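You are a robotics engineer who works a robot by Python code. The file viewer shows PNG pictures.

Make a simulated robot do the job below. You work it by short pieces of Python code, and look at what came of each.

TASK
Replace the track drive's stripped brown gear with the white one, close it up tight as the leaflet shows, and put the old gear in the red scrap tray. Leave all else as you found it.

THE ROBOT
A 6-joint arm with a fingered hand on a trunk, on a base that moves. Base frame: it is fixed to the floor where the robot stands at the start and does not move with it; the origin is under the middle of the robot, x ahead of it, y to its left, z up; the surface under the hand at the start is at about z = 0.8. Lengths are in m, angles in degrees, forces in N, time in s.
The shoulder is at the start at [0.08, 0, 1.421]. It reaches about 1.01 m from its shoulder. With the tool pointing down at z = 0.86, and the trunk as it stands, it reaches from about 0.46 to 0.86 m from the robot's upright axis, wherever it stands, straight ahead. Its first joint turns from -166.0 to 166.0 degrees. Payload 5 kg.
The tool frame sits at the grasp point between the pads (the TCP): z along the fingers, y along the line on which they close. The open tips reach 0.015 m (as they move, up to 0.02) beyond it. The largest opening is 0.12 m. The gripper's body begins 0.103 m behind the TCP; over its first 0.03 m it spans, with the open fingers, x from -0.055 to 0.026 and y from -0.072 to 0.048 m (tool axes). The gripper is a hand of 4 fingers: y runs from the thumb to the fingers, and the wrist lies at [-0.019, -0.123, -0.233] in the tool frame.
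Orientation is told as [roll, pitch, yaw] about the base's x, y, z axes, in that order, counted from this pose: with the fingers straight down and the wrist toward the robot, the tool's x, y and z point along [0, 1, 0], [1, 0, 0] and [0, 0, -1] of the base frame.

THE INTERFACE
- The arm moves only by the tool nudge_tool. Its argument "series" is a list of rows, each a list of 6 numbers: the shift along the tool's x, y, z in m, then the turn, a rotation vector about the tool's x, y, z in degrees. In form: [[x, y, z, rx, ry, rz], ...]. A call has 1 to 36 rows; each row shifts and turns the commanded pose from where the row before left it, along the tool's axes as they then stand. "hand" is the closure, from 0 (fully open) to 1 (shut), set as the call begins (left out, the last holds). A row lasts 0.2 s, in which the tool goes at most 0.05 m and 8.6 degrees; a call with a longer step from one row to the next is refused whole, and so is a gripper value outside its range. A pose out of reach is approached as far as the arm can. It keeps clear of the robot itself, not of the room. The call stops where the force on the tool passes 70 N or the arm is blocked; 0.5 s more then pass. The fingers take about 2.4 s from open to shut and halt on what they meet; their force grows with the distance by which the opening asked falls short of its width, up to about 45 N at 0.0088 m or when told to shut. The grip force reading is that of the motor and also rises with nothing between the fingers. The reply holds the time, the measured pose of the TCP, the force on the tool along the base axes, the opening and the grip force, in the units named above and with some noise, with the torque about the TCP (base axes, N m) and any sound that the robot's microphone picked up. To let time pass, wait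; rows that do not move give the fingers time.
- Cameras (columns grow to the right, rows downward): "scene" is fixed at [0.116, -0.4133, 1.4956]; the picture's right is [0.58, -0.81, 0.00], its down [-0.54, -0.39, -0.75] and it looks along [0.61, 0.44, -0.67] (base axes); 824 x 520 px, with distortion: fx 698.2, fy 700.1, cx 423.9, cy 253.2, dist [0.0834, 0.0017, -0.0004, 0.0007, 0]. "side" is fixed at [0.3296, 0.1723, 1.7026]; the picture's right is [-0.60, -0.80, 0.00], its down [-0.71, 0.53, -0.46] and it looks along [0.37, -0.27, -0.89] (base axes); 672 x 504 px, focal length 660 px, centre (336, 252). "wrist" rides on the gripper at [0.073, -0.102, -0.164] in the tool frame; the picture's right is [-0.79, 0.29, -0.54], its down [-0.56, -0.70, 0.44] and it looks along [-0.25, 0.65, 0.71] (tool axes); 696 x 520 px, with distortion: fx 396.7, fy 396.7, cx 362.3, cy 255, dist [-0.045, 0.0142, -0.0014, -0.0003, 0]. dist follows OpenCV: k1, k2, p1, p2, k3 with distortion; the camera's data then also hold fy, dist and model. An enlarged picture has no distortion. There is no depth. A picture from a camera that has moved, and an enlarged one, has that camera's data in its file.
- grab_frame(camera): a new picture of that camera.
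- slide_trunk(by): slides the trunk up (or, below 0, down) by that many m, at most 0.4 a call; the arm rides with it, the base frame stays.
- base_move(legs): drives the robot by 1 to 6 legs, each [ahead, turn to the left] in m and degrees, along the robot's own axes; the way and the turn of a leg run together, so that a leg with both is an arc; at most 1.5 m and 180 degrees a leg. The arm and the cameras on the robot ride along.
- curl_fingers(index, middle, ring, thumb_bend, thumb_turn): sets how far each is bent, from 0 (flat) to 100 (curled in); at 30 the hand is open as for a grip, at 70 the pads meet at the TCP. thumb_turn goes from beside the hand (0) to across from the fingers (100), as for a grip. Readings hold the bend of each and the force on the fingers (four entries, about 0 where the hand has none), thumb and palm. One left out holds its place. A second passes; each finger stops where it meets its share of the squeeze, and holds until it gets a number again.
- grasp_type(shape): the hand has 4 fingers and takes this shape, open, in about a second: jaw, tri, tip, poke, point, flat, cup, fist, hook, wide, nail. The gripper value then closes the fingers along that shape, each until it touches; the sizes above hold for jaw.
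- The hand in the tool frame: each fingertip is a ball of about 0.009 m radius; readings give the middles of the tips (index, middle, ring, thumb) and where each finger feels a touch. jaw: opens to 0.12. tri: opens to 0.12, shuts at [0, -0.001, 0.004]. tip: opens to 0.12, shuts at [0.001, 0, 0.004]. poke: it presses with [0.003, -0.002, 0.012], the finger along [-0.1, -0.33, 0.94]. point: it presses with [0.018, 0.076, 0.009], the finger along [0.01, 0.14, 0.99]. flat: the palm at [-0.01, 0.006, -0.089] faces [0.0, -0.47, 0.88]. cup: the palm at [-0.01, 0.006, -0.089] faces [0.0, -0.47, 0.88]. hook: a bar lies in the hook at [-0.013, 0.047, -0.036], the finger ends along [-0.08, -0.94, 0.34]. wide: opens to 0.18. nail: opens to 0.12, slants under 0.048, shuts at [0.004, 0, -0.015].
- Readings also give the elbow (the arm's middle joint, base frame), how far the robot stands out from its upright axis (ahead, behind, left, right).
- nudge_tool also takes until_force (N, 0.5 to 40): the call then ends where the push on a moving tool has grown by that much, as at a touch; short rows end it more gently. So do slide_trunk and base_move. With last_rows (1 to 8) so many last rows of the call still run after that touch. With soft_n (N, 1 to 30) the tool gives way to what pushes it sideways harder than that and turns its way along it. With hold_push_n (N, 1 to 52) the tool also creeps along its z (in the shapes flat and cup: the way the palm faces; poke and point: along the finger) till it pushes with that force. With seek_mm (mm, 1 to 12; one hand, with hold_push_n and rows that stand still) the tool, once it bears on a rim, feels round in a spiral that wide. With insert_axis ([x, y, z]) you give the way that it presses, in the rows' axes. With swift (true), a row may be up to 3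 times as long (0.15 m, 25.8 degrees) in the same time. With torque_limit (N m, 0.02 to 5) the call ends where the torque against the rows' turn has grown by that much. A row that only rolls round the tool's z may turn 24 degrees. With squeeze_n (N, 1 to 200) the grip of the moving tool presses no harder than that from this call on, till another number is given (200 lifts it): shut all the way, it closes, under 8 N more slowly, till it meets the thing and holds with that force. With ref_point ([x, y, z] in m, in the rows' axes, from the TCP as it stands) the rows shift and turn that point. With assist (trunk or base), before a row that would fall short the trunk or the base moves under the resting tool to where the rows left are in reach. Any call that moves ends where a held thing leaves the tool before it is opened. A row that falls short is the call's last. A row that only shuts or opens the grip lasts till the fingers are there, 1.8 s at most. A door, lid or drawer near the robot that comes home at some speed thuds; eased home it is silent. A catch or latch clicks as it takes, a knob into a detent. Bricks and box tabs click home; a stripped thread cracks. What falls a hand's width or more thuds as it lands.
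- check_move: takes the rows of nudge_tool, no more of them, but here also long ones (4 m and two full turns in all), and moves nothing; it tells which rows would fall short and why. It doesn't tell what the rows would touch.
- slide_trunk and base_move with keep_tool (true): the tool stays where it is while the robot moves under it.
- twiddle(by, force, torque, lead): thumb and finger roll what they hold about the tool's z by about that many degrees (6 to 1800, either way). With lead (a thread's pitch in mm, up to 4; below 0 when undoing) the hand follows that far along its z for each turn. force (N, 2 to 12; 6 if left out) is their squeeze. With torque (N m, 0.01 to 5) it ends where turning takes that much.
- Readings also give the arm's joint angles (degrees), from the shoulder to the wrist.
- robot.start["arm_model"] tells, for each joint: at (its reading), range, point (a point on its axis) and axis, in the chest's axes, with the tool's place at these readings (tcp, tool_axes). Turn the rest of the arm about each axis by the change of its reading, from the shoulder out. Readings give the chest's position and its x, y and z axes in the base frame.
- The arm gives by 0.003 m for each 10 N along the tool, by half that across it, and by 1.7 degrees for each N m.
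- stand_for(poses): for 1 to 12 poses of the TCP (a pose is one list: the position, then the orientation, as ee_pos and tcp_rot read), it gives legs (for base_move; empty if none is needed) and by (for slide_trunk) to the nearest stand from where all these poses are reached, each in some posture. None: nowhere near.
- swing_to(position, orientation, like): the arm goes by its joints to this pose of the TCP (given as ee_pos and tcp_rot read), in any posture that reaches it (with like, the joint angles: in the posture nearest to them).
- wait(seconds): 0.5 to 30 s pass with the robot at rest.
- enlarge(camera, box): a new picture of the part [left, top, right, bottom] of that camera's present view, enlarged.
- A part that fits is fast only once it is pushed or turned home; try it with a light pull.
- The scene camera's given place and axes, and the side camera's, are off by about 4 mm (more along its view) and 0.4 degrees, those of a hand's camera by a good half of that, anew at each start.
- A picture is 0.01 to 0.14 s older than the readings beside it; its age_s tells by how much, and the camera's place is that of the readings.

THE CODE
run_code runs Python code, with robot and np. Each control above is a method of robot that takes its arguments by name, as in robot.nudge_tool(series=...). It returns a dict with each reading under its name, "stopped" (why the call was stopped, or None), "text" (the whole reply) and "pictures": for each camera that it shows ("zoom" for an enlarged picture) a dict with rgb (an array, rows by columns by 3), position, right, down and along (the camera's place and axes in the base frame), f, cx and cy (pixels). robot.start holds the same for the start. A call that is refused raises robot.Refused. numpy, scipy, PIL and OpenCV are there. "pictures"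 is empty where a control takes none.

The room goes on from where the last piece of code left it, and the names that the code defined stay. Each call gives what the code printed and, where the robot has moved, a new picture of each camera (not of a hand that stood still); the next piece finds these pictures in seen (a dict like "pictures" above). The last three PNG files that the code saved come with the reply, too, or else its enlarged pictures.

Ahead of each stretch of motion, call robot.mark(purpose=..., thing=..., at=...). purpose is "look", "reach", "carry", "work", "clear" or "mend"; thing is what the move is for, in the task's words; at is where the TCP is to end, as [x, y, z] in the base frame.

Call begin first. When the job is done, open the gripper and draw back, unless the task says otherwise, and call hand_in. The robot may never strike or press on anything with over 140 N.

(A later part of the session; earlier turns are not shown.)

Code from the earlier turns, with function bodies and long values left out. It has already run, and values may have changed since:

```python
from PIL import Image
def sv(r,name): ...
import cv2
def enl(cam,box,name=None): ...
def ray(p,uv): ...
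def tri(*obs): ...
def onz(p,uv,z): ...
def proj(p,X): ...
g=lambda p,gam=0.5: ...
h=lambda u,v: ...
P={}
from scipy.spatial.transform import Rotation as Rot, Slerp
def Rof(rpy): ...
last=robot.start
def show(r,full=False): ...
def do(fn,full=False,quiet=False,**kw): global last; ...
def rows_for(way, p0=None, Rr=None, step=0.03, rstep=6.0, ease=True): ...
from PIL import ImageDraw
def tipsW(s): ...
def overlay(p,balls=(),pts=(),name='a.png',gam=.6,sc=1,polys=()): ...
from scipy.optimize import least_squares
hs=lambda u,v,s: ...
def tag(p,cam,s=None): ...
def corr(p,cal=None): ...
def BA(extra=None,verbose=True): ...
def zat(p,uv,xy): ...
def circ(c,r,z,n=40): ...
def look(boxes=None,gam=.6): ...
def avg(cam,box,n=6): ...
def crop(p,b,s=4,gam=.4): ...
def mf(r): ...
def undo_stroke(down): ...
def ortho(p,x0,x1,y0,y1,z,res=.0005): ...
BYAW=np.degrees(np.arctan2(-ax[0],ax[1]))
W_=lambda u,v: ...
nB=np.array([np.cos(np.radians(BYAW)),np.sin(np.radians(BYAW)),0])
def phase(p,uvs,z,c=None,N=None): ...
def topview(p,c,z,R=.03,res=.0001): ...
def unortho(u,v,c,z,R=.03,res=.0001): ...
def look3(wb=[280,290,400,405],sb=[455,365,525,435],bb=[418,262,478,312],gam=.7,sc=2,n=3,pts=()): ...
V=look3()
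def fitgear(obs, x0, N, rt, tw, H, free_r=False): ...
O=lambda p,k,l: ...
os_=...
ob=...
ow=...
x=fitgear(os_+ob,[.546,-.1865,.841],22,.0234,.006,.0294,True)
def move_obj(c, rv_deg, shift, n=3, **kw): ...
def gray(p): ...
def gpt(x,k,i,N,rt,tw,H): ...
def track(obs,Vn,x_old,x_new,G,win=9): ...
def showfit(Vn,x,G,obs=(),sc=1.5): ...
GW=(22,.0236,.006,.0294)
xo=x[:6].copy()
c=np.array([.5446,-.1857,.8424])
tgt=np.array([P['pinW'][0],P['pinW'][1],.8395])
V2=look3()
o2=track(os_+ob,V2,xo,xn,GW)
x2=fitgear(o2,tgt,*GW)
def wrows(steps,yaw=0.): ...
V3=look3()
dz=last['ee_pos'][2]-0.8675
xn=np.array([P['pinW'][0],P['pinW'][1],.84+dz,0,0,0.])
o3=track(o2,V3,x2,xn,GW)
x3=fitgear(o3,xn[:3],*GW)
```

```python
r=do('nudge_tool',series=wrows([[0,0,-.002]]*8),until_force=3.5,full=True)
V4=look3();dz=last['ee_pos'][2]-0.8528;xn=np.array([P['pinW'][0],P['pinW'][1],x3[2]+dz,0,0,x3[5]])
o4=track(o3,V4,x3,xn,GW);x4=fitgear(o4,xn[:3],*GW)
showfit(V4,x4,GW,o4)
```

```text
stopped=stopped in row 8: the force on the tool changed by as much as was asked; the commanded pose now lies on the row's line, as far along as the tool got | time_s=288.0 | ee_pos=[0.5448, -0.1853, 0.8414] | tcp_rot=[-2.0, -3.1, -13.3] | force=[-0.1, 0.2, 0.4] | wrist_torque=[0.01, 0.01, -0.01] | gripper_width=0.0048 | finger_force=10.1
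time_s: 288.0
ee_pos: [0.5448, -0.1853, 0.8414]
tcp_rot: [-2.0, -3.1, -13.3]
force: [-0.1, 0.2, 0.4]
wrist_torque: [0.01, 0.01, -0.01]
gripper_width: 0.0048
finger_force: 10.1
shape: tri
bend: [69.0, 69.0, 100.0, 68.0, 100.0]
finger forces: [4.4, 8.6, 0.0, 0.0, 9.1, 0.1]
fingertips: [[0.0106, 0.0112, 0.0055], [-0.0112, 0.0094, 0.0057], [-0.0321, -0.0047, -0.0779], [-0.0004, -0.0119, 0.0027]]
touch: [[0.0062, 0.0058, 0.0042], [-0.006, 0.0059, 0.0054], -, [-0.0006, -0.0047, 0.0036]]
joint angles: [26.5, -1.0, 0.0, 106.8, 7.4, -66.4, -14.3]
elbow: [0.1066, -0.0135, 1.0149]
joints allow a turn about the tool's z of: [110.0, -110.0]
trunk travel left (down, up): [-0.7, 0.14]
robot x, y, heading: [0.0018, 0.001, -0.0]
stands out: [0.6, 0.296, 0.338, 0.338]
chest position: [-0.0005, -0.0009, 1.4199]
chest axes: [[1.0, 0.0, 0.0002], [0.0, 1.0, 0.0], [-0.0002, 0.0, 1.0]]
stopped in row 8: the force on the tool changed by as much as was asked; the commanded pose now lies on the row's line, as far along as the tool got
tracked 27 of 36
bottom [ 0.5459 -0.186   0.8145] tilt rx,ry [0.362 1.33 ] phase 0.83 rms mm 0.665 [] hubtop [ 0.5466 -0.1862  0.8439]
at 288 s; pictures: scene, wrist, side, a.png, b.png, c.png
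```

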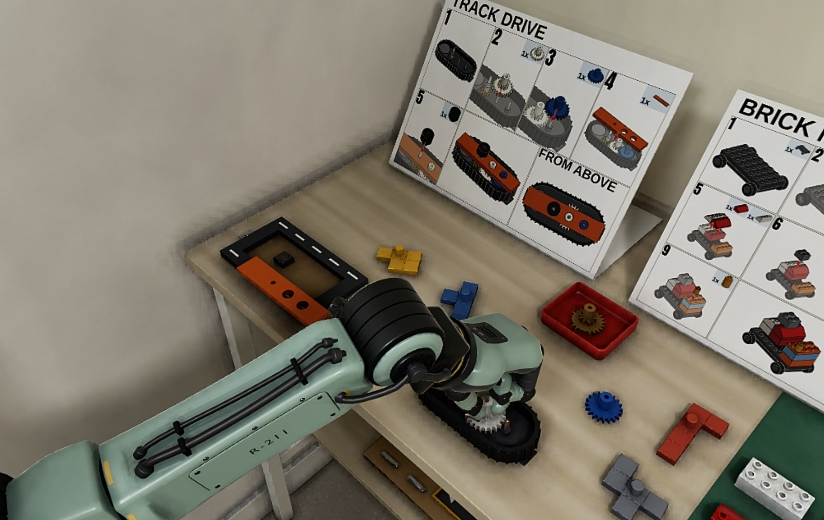

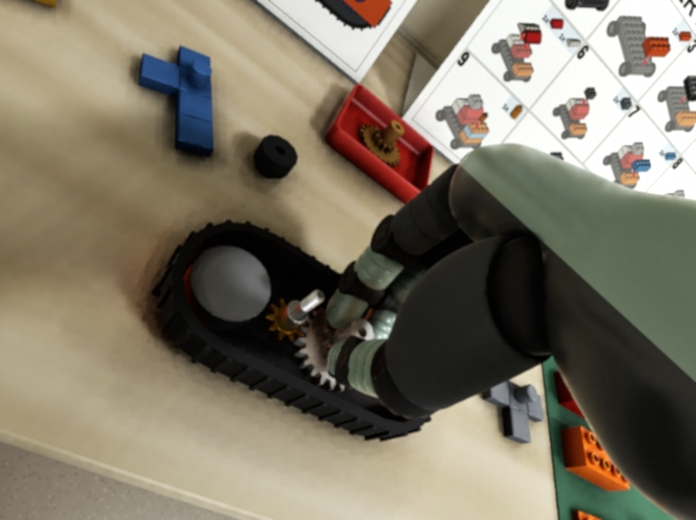

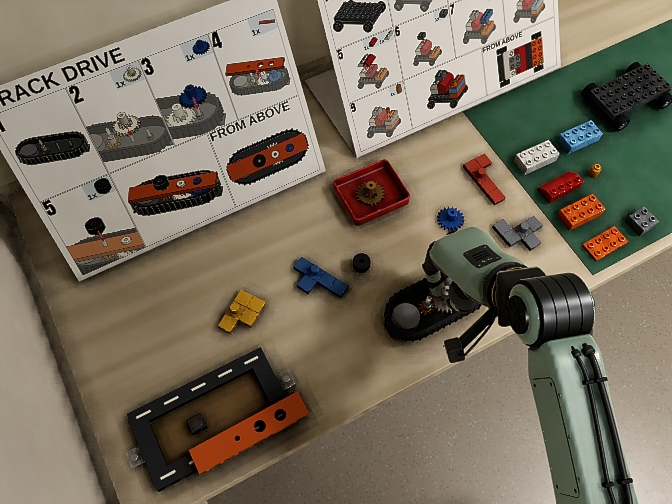

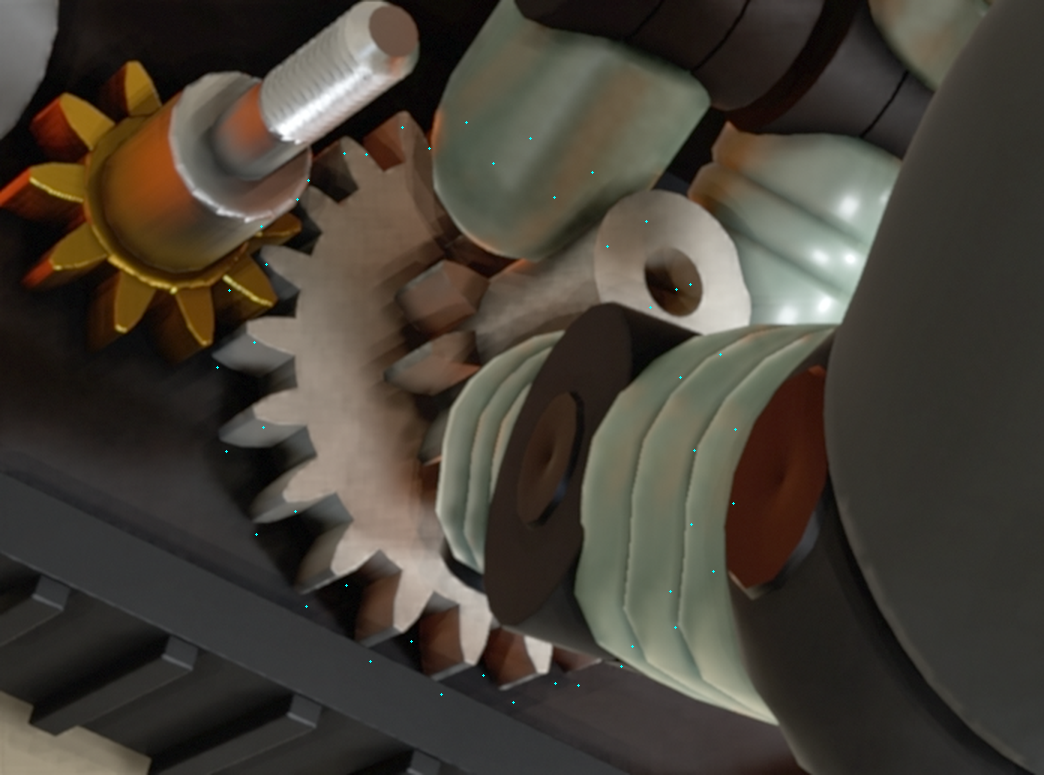

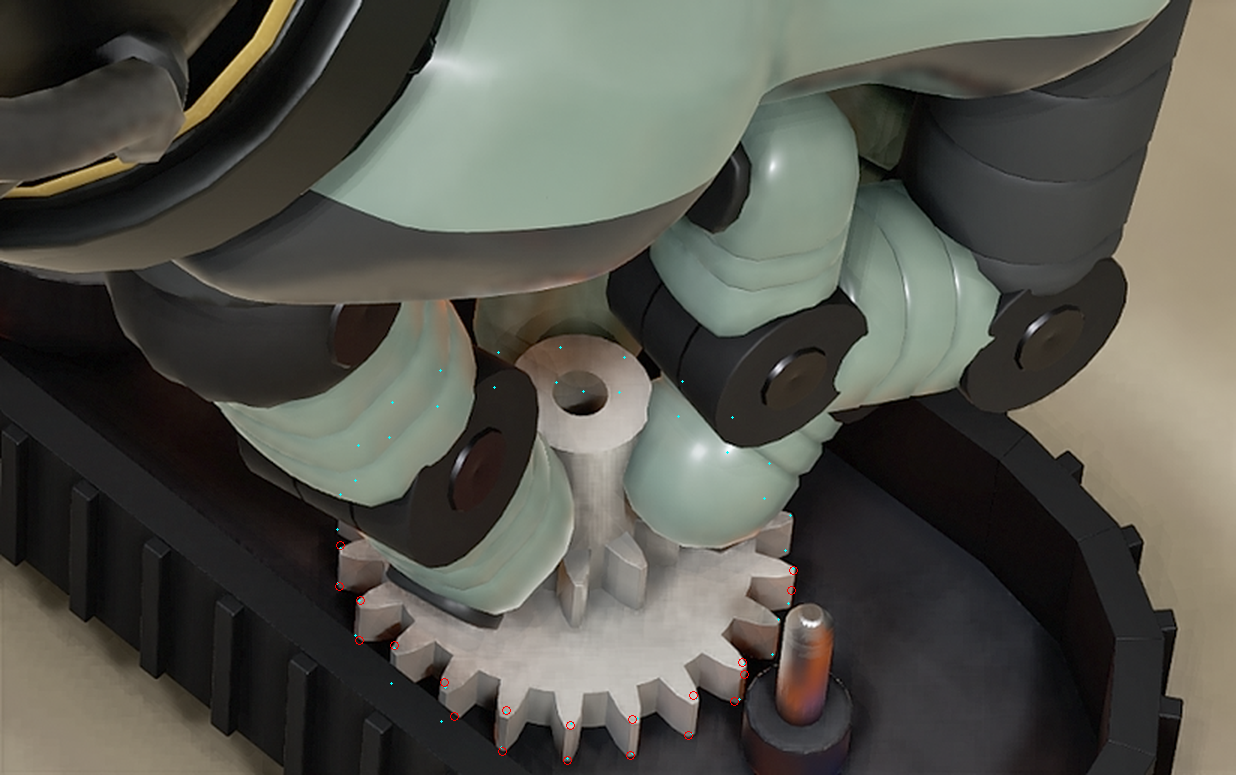

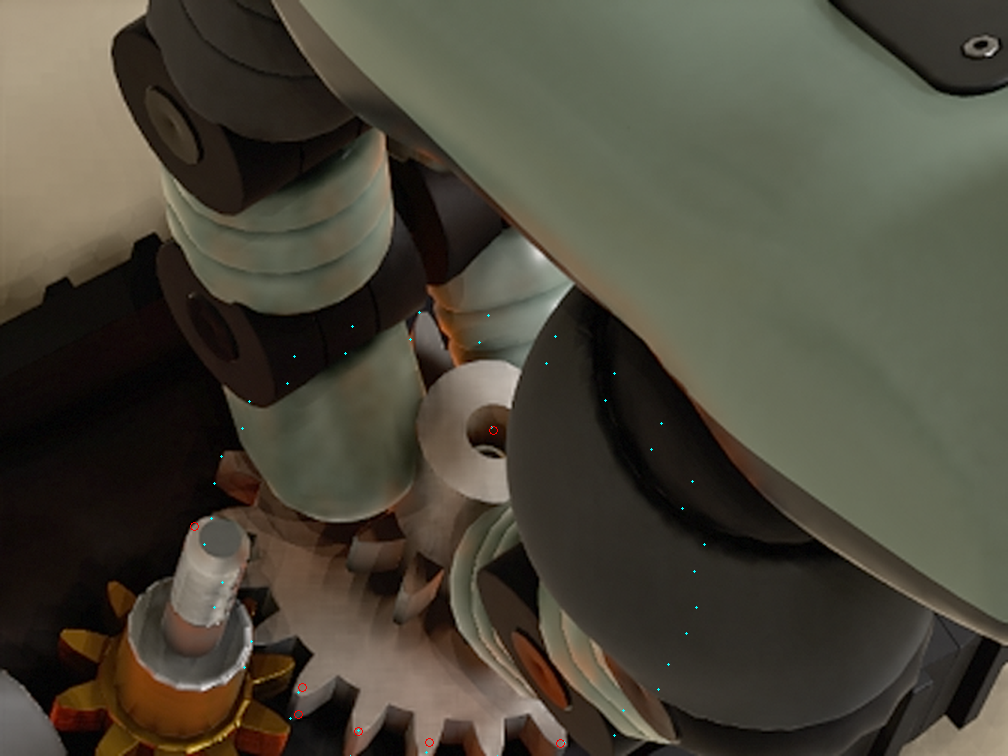

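```python
A10=corr(avg('scene',[576,380,632,430],3));B10=corr(avg('side',[428,198,472,238],3))
robot.mark(purpose='clear',thing='white gear',at=[0.545,-0.186,0.87])
r=do('nudge_tool',series=[[0,0,-.0005,0,0,0],[0]*6],hand=0.83)
Bl=np.array([0.6474,-0.2886,0.8225])
im=np.concatenate([topview(p,Bl,.8065)[:600,:600] for p in (A10,B10)],1);Image.fromarray(g({'rgb':im},.6)).save('a.png')
im=np.concatenate([topview(p,Bl,.8225)[:600,:600] for p in (A10,B10)],1);Image.fromarray(g({'rgb':im},.6)).save('b.png')
tb=Bl-0.0013*nB
robot.mark(purpose='reach',thing='blue gear',at=[float(tb[0]),float(tb[1]),0.822])
rows=rows_for([([0.5448,-0.1855,0.866],[-2,-3,-13],.0125),([0.56,-0.202,0.88],[-1,-2,-11],.027),([0.63,-0.273,0.868],[0,0,BYAW],.034),([tb[0],tb[1],0.853],[0,0,BYAW],.014),([tb[0],tb[1],0.844],[0,0,BYAW],.005)])
r=do('nudge_tool',series=rows,full=True)
A11=corr(avg('scene',[455,378,525,442],4));B11=corr(avg('side',[416,270,478,320],4))
im=np.concatenate([topview(p,P['pinW'],.8275)[:600,:600] for p in (A11,B11)],1);Image.fromarray(g({'rgb':im},.8)).save('c.png')
```

```text
stopped=None | time_s=289.5 | ee_pos=[0.545, -0.1854, 0.8411] | tcp_rot=[-2.0, -3.1, -13.3] | force=[-0.1, 0.4, 0.2] | wrist_torque=[-0.03, -0.04, -0.01] | gripper_width=0.0212 | finger_force=0.1
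stopped=None | time_s=292.0 | ee_pos=[0.6443, -0.2887, 0.8429] | tcp_rot=[-0.1, 0.6, -8.2] | force=[0.0, 0.1, -0.8] | wrist_torque=[-0.05, -0.01, 0.03] | gripper_width=0.0195 | finger_force=0.0
time_s: 292.0
ee_pos: [0.6443, -0.2887, 0.8429]
tcp_rot: [-0.1, 0.6, -8.2]
force: [0.0, 0.1, -0.8]
wrist_torque: [-0.05, -0.01, 0.03]
gripper_width: 0.0195
finger_force: 0.0
shape: tri
bend: [63.0, 63.0, 95.0, 64.0, 100.0]
finger forces: [0.0, 0.0, 0.0, 0.0, 0.0, 0.0]
fingertips: [[0.0111, 0.0183, 0.0045], [-0.0106, 0.0188, 0.0049], [-0.0332, -0.0075, -0.0659], [-0.0001, -0.0205, 0.0036]]
joint angles: [33.2, 21.8, 0.0, 78.2, 15.8, -66.8, -26.9]
elbow: [0.2379, -0.1017, 1.0593]
joints allow a turn about the tool's z of: [120.0, -70.0]
trunk travel left (down, up): [-0.7, 0.14]
robot x, y, heading: [0.0018, 0.001, -0.0]
stands out: [0.71, 0.296, 0.338, 0.351]
chest position: [-0.0001, -0.0012, 1.4199]
chest axes: [[1.0, 0.0, -0.0002], [0.0, 1.0, 0.0002], [0.0002, -0.0002, 1.0]]
at 292 s; pictures: scene, wrist, side, a.png, b.png, c.png
```

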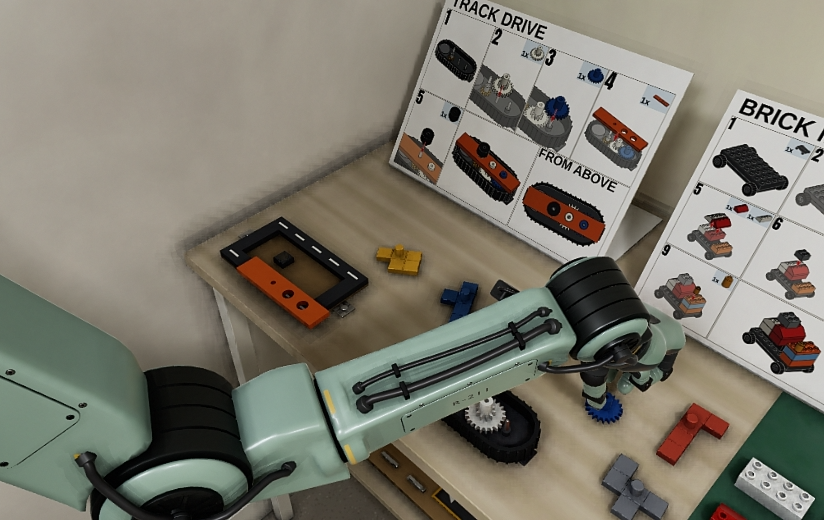

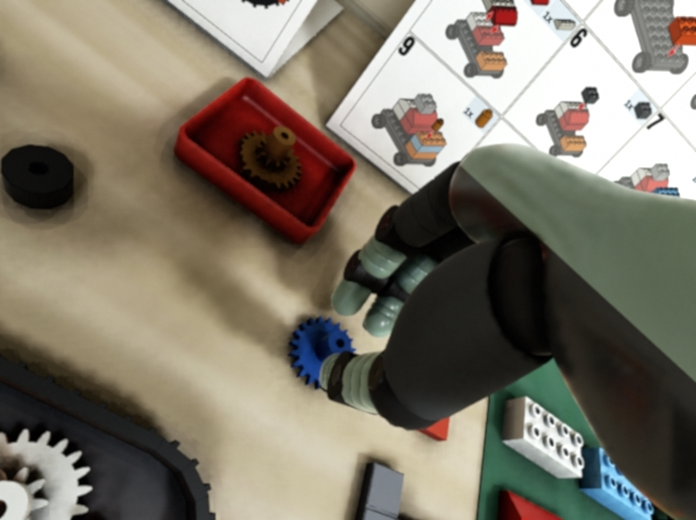

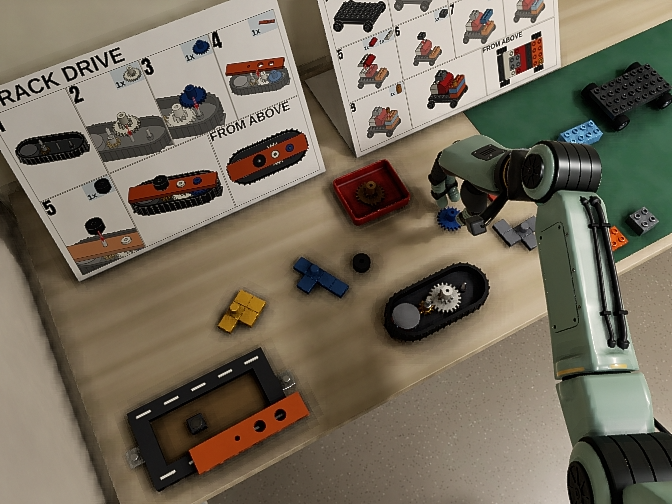

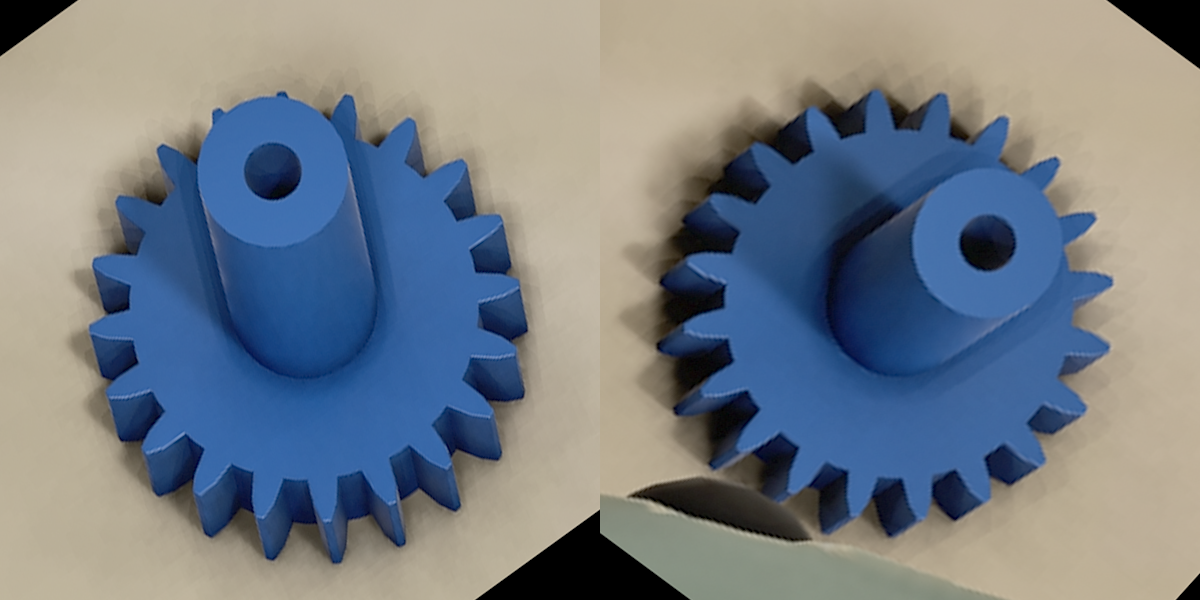

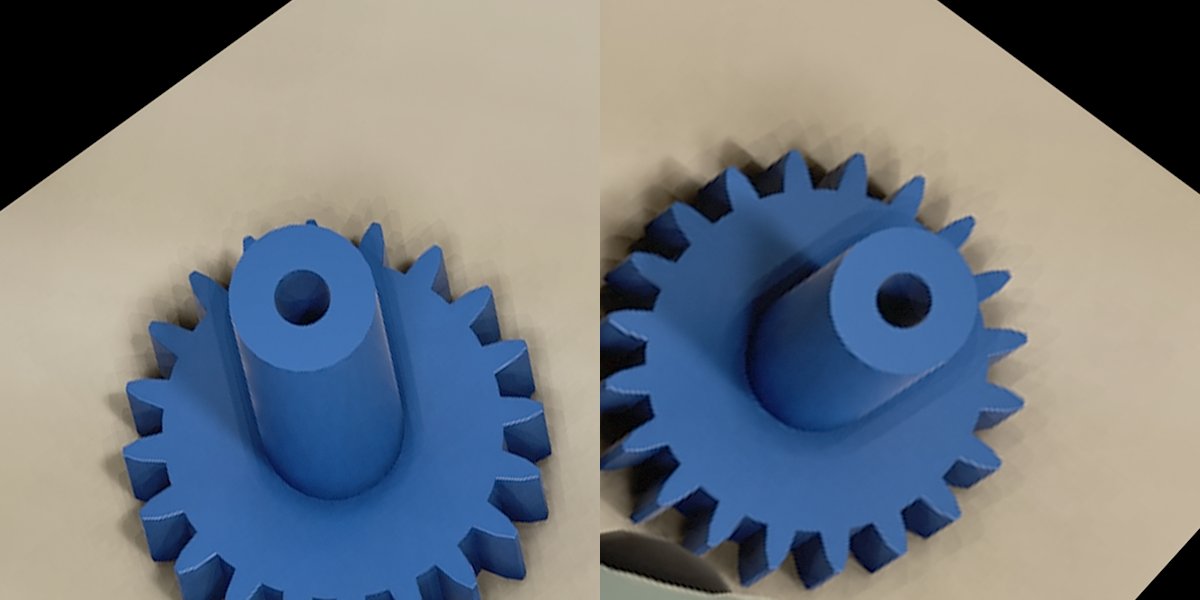

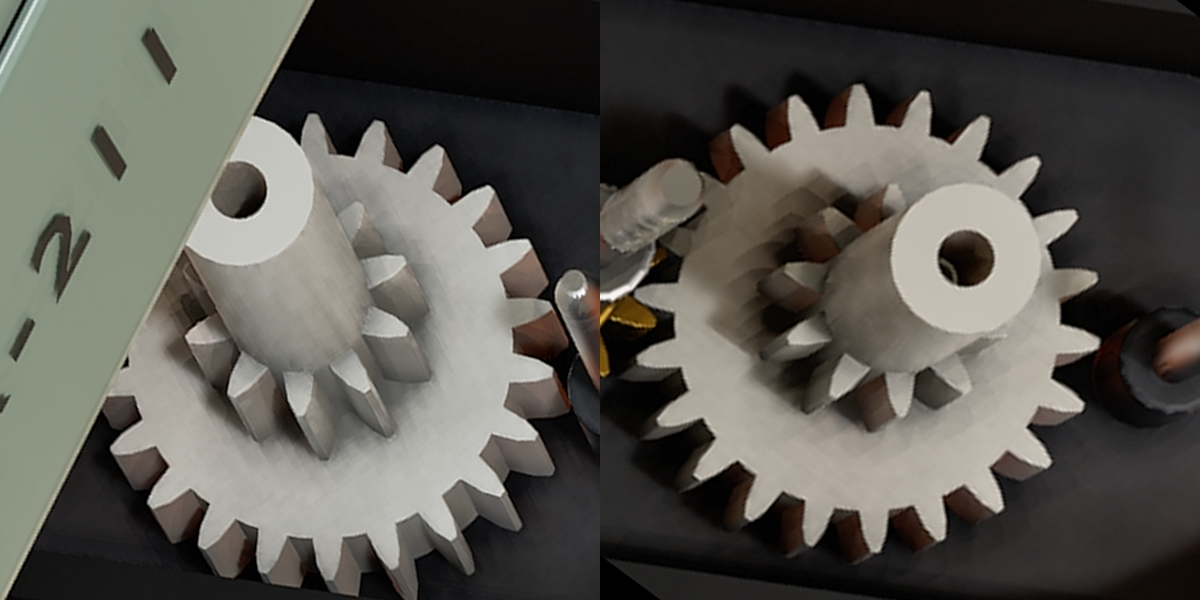

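```python
Bl=np.array([0.6476,-0.2889,0.8225])
Wv=corr(avg('wrist',[270,280,420,420],2));overlay(Wv,pts=[Bl],name='d.png',gam=.6)
# find the bore's dark centre near the prediction
uv=proj(Wv,Bl);print(uv)
Rc=Rof(last['tcp_rot']);e=Rc.T@(Bl-np.array(last['ee_pos']));print(e)
```

```text
[338.1006 237.7307]
[0.0003 0.0035 0.0204]
at 292 s; pictures: d.png
```

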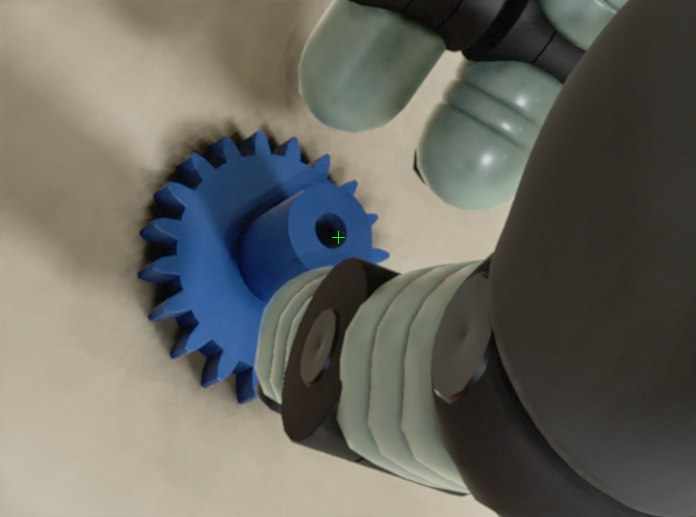

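```python
Xb=onz(Wv,(331,230),Bl[2]);e=Rc.T@(Xb-np.array(last['ee_pos']));print(Xb,e)
dx,dy=(e[0]-0.0005)*.6,(e[1]-0.0015)*.7;dz=last['ee_pos'][2]-0.8222
rows=[[dx/2,dy/2,dz*.25,0,0,0]]*2+[[0,0,dz*.5/3,0,0,0]]*3
r=do('nudge_tool',series=[[float(x) for x in w_] for w_ in rows],until_force=2.5)
r=do('nudge_tool',series=[[0]*6]*5,hand=1,squeeze_n=10,full=True)
L=look({'wrist':[270,280,420,420],'scene':[560,365,650,440],'side':[415,185,495,250]},gam=.6)
```

```text
[ 0.6483 -0.2875  0.8225] [0.0018 0.004  0.0204]
stopped=None | time_s=293.4 | ee_pos=[0.6461, -0.2867, 0.8238] | tcp_rot=[-0.1, 0.6, -8.2] | force=[0.5, -0.1, 0.7] | wrist_torque=[-0.01, -0.02, -0.01] | gripper_width=0.0195 | finger_force=0.0
stopped=None | time_s=295.3 | ee_pos=[0.6462, -0.2867, 0.8242] | tcp_rot=[-0.2, 0.5, -8.2] | force=[0.6, 0.2, 1.1] | wrist_torque=[-0.01, 0.0, 0.05] | gripper_width=0.0033 | finger_force=6.4
time_s: 295.3
ee_pos: [0.6462, -0.2867, 0.8242]
tcp_rot: [-0.2, 0.5, -8.2]
force: [0.6, 0.2, 1.1]
mean force: [0.14, 0.08, 0.25]
wrist_torque: [-0.01, 0.0, 0.05]
gripper_width: 0.0033
finger_force: 6.4
shape: tri
bend: [68.0, 68.0, 100.0, 69.0, 100.0]
finger forces: [3.2, 4.2, 0.2, 0.0, 7.5, 0.0]
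fingertips: [[0.0112, 0.0127, 0.0059], [-0.0123, 0.0121, 0.0052], [-0.0333, -0.0067, -0.0746], [0.0001, -0.0113, 0.0046]]
touch: [[0.0069, 0.0065, 0.0047], [-0.0078, 0.0068, 0.0047], -, [-0.0003, -0.0031, 0.0039]]
joint angles: [33.1, 21.9, 0.0, 74.5, 16.1, -63.3, -27.9]
elbow: [0.2368, -0.1008, 1.0588]
joints allow a turn about the tool's z of: [120.0, -60.0]
trunk travel left (down, up): [-0.7, 0.14]
robot x, y, heading: [0.0018, 0.001, -0.0]
stands out: [0.706, 0.296, 0.338, 0.351]
chest position: [-0.0003, -0.001, 1.4199]
chest axes: [[1.0, 0.0, 0.0], [0.0, 1.0, 0.0001], [0.0, -0.0001, 1.0]]
at 295 s; pictures: scene, wrist, side, a.png, b.png, c.png
```

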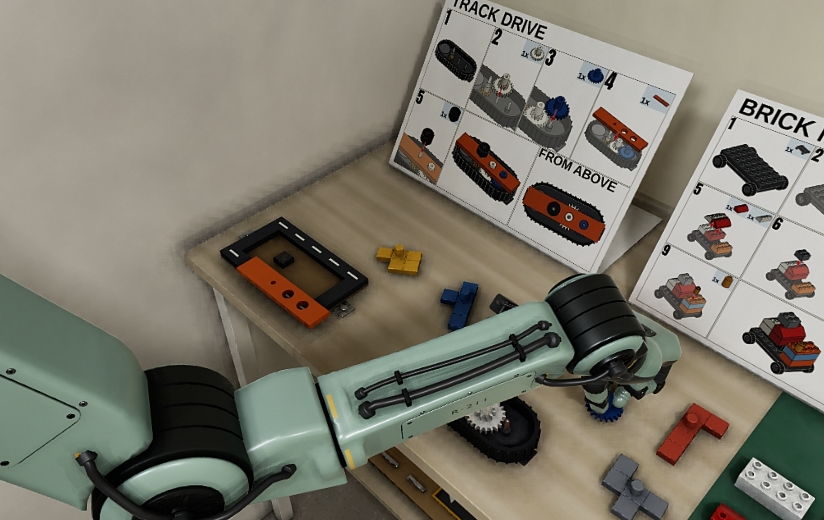

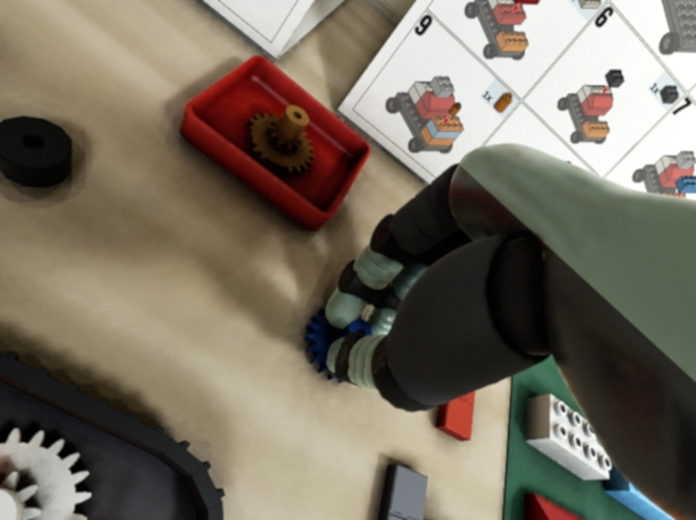

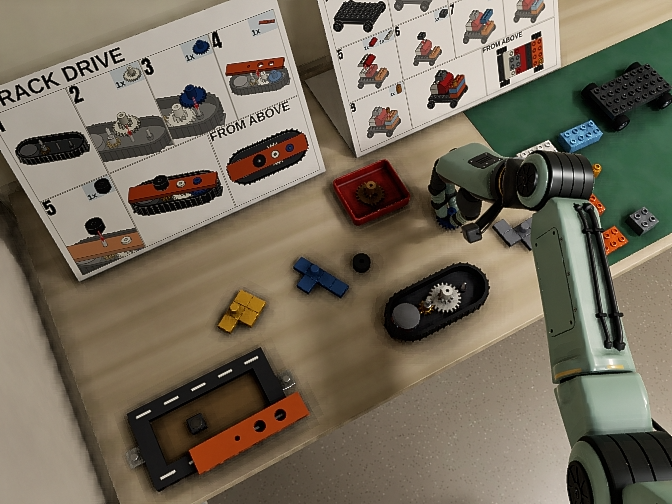

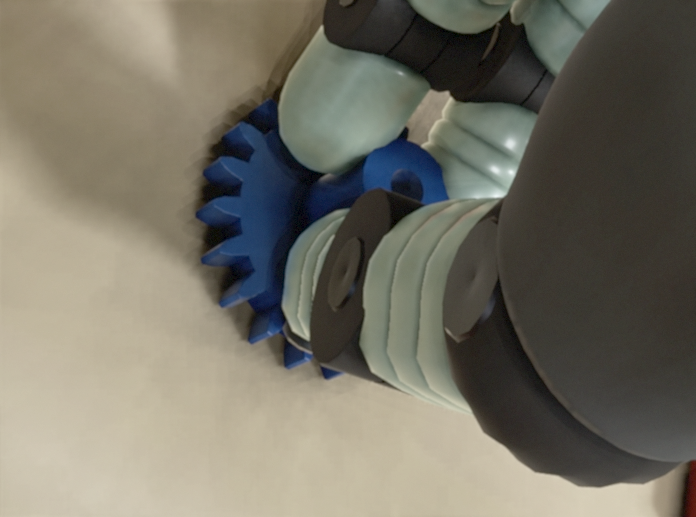

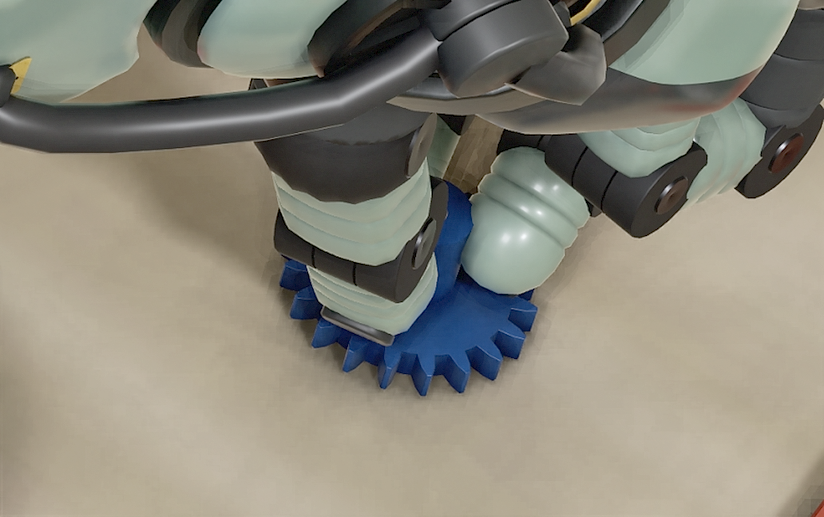

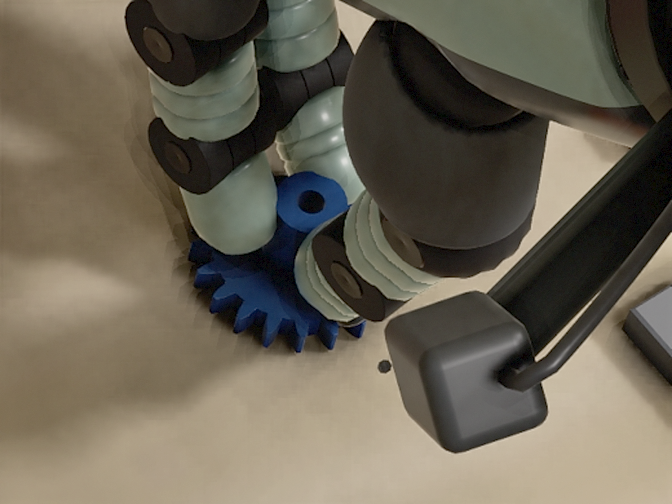

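```python
tb=P['pinB']-0.0026*nB
robot.mark(purpose='carry',thing='blue gear',at=[float(tb[0]),float(tb[1]),0.843])
o_=[-0.2,0.5,BYAW]
rows=rows_for([([0.6462,-0.2867,0.833],o_,.005),([0.644,-0.285,0.856],o_,.012),([0.625,-0.273,0.876],o_,.028),([0.56,-0.231,0.882],o_,.032),([tb[0]+.002,tb[1]-.002,0.879],o_,.012),([tb[0],tb[1],0.872],o_,.004)])
r=do('nudge_tool',series=rows,full=True)
bx=dict(wb=[265,290,395,405],sb=[475,378,545,448],bb=[435,250,495,300])
V=look3(**bx,gam=.55)
```

```text
stopped=None | time_s=298.3 | ee_pos=[0.5391, -0.2168, 0.8698] | tcp_rot=[-0.1, 0.6, -8.2] | force=[0.7, 0.6, -0.8] | wrist_torque=[0.03, -0.04, 0.03] | gripper_width=0.0029 | finger_force=7.3
time_s: 298.3
ee_pos: [0.5391, -0.2168, 0.8698]
tcp_rot: [-0.1, 0.6, -8.2]
force: [0.7, 0.6, -0.8]
wrist_torque: [0.03, -0.04, 0.03]
gripper_width: 0.0029
finger_force: 7.3
shape: tri
bend: [68.0, 68.0, 100.0, 70.0, 100.0]
finger forces: [4.7, 6.1, 0.0, 0.0, 7.5, 0.0]
fingertips: [[0.0103, 0.0108, 0.0047], [-0.0104, 0.0122, 0.0056], [-0.0324, -0.0043, -0.0775], [0.0001, -0.0113, 0.0046]]
touch: [[0.0056, 0.0074, 0.0053], [-0.0069, 0.0065, 0.0049], -, [0.0007, -0.0033, 0.0039]]
joint angles: [33.0, 4.5, 0.0, 106.7, 14.7, -77.6, -23.6]
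elbow: [0.1373, -0.0368, 1.0191]
joints allow a turn about the tool's z of: [110.0, -90.0]
trunk travel left (down, up): [-0.7, 0.14]
robot x, y, heading: [0.0018, 0.001, -0.0]
stands out: [0.599, 0.296, 0.338, 0.338]
chest position: [-0.0002, -0.0011, 1.4199]
chest axes: [[1.0, 0.0, -0.0001], [0.0, 1.0, 0.0001], [0.0001, -0.0001, 1.0]]
at 298 s; pictures: scene, wrist, side, a.png, b.png, c.png
```

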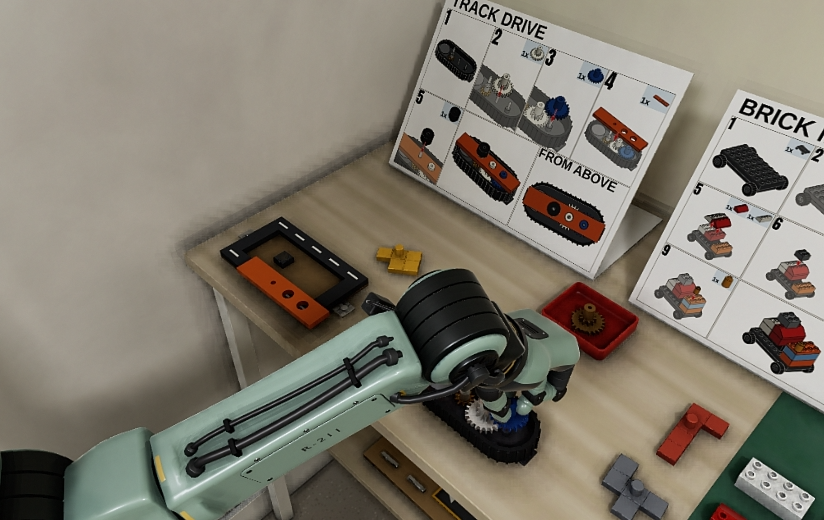

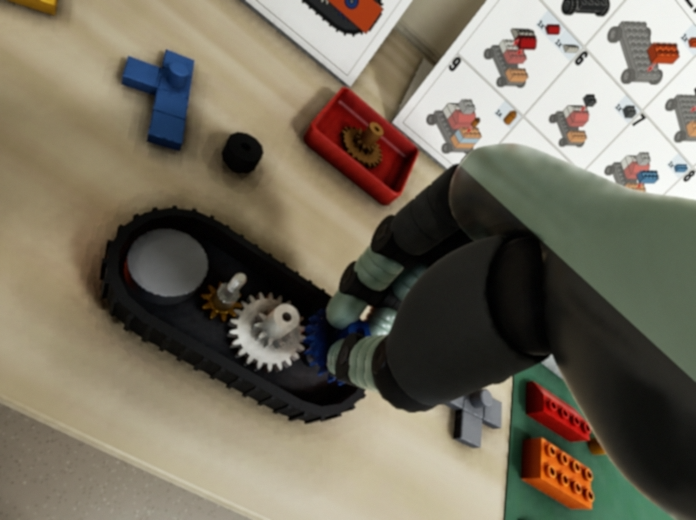

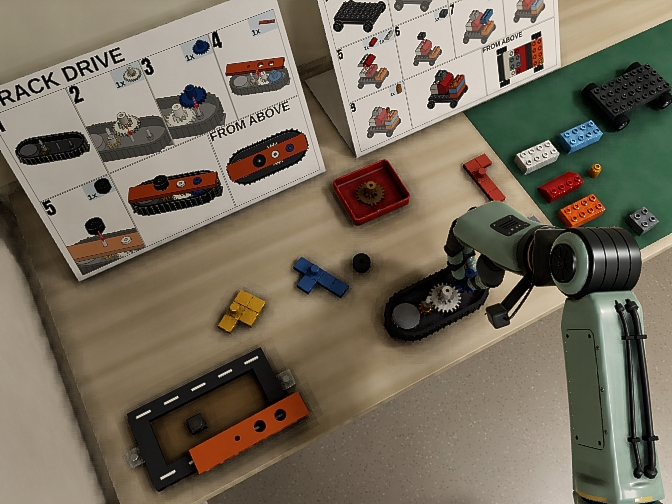

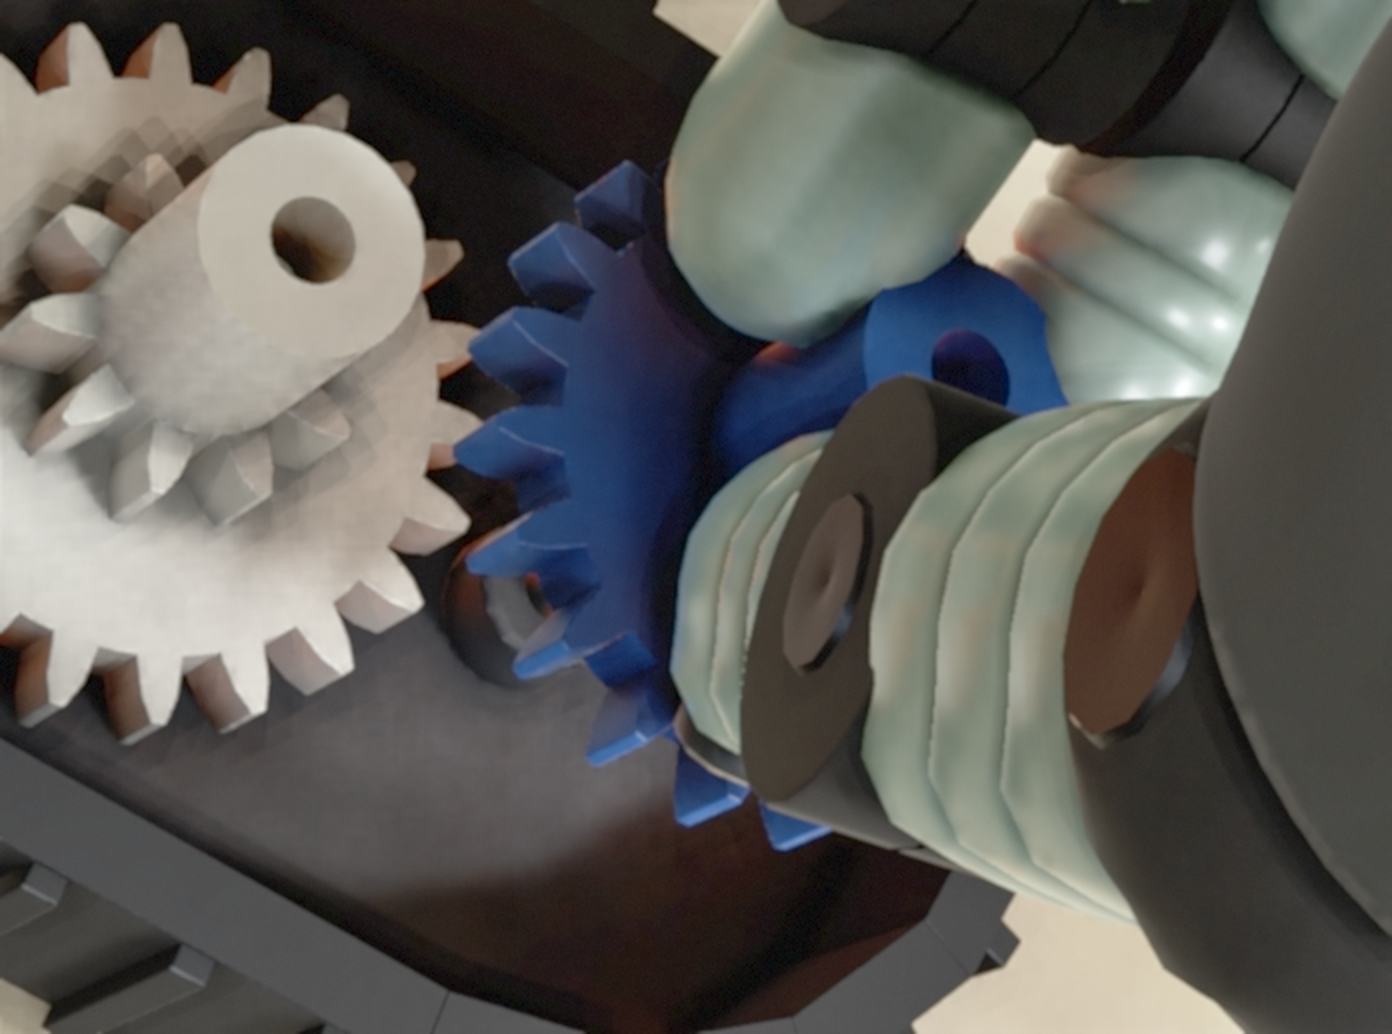

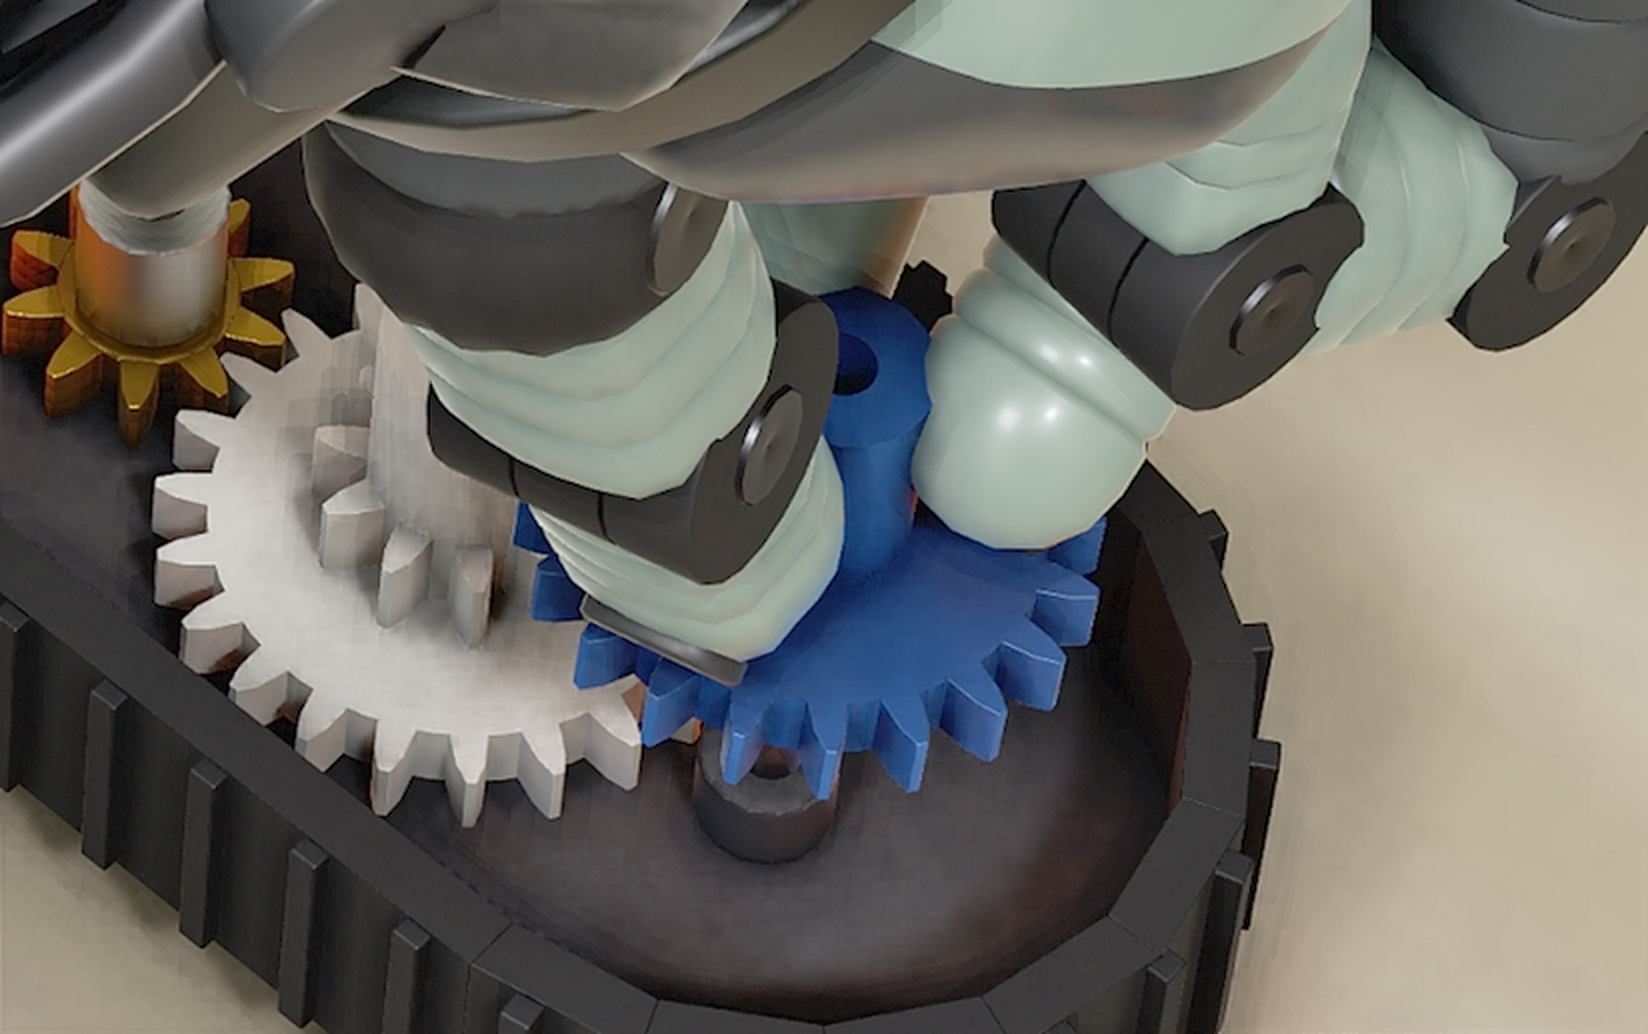

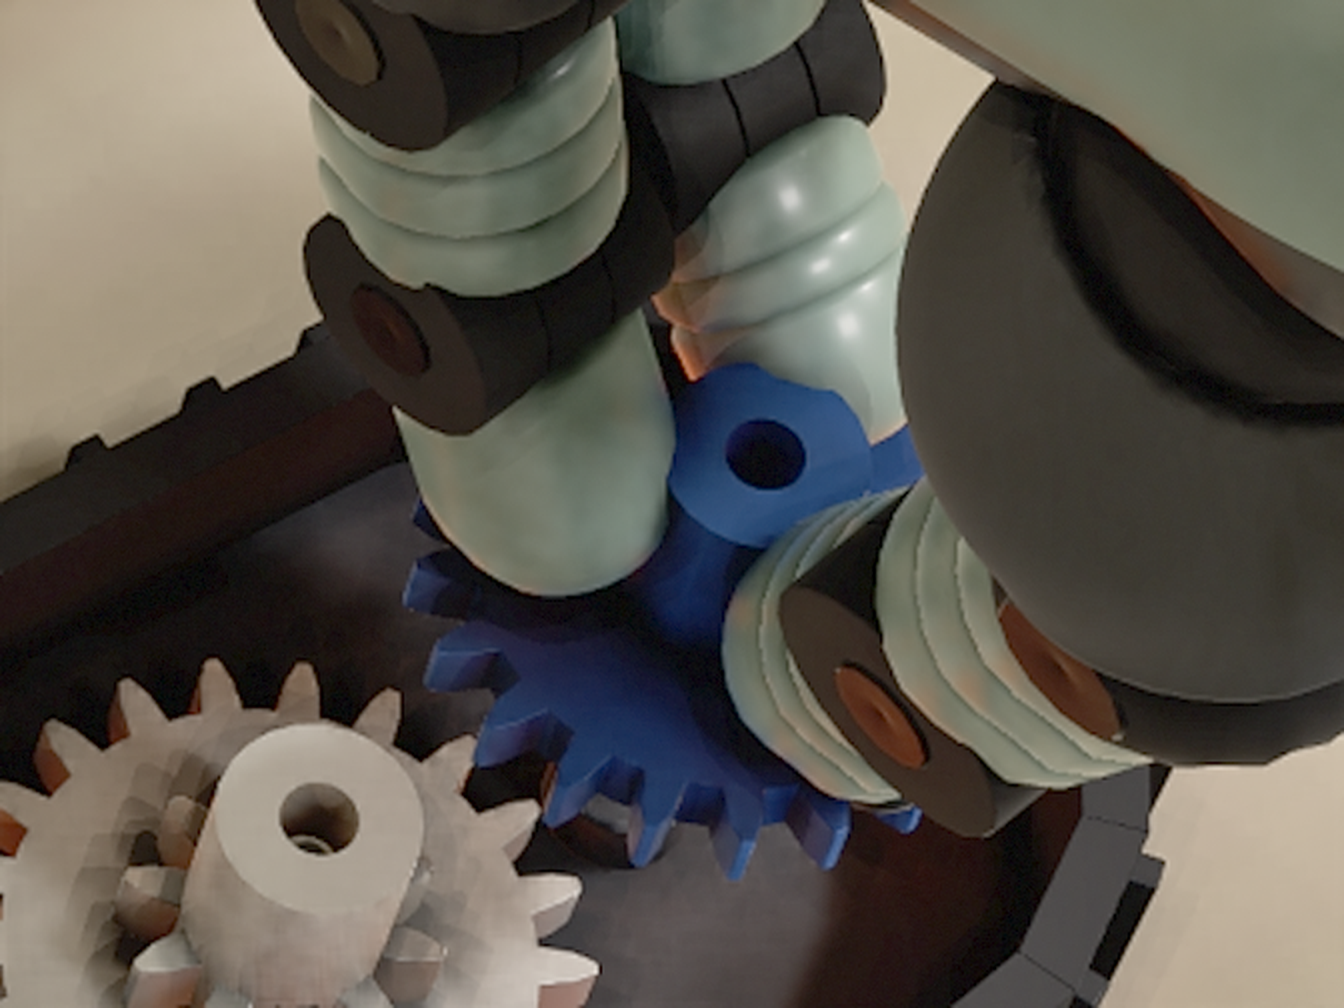

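```python
os_=O(V['scene'],'b',[(534,618),(578,686),(646,745),(729,783),(822,798),(912,791),(991,760),(1050,708),(1088,642)])+O(V['scene'],'t',[(584,635),(654,693),(737,733),(829,747),(920,739),(1002,709),(1062,657),(1098,594)])+O(V['scene'],'h',[(843,364)])
ob=O(V['side'],'b',[(406,605),(427,685),(477,762),(549,824),(639,865),(735,877),(827,868)])+O(V['side'],'t',[(419,565),(440,647),(489,725),(563,787),(652,826),(748,840),(842,830)])+O(V['side'],'h',[(765,454)])
ow=O(V['wrist'],'b',[(510,265),(470,349),(455,455),(470,569),(518,673),(594,763),(684,824),(780,848)])+O(V['wrist'],'t',[(627,162),(556,224),(513,309),(520,537),(567,639),(643,733),(740,797)])+O(V['wrist'],'h',[(971,373)])
x=fitgear(os_+ob,[.5415,-.2167,.847],20,.0215,.006,.0222,True)
xw=fitgear(ow,[.5415,-.2167,.847],20,x[6],.006,.0222)
Wt=np.array([0.5459,-0.1865,.8441])
print('pin',P['pinB'],'white top side',onz(V['side'],h(319,818),.8441),'wrist',onz(V['wrist'],h(313,239),.8441))
```

```text
bottom [ 0.5408 -0.2177  0.848 ] tilt rx,ry [1.2705 2.8672] phase 16.28 rms mm 0.15 [0.0216] hubtop [ 0.5419 -0.2181  0.8702]
bottom [ 0.5409 -0.217   0.8488] tilt rx,ry [1.7897 3.7006] phase 15.93 rms mm 0.169 [] hubtop [ 0.5423 -0.2177  0.8709]
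pin [ 0.5415 -0.2167  0.8369] white top side [ 0.5459 -0.1861  0.8441] wrist [ 0.5467 -0.1858  0.8441]
at 298 s; pictures: none, as the robot has not moved
```

```python
GB=(20,.0216,.006,.0222)
xo=x[:6].copy();c=np.array([.5407,-.2176,.848]);tgt=np.array([P['pinB'][0],P['pinB'][1]-.0002,.8405])
r=move_obj(c,[-1.4,-3.1,6.2],tgt-c,n=5,until_force=2.5)
V2=look3(**bx);xn=np.array(list(tgt)+[0,0,xo[5]+6.2])
o2=track(os_+ob,V2,xo,xn,GB);x2=fitgear(o2,tgt,*GB)
showfit(V2,x2,GB,o2)
```

```text
aim [ 0.5386 -0.2158  0.8622]
stopped=None | time_s=299.6 | ee_pos=[0.5398, -0.2181, 0.8638] | tcp_rot=[-1.1, -3.1, -2.3] | force=[0.2, 0.4, -0.6] | wrist_torque=[0.01, 0.02, -0.02] | gripper_width=0.0029 | finger_force=7.1
tracked 17 of 33
bottom [ 0.542  -0.217   0.8395] tilt rx,ry [ 3.0738 -0.5405] phase 6.36 rms mm 0.973 [] hubtop [ 0.5418 -0.2182  0.8616]
at 300 s; pictures: scene, wrist, side, a.png, b.png, c.png
```

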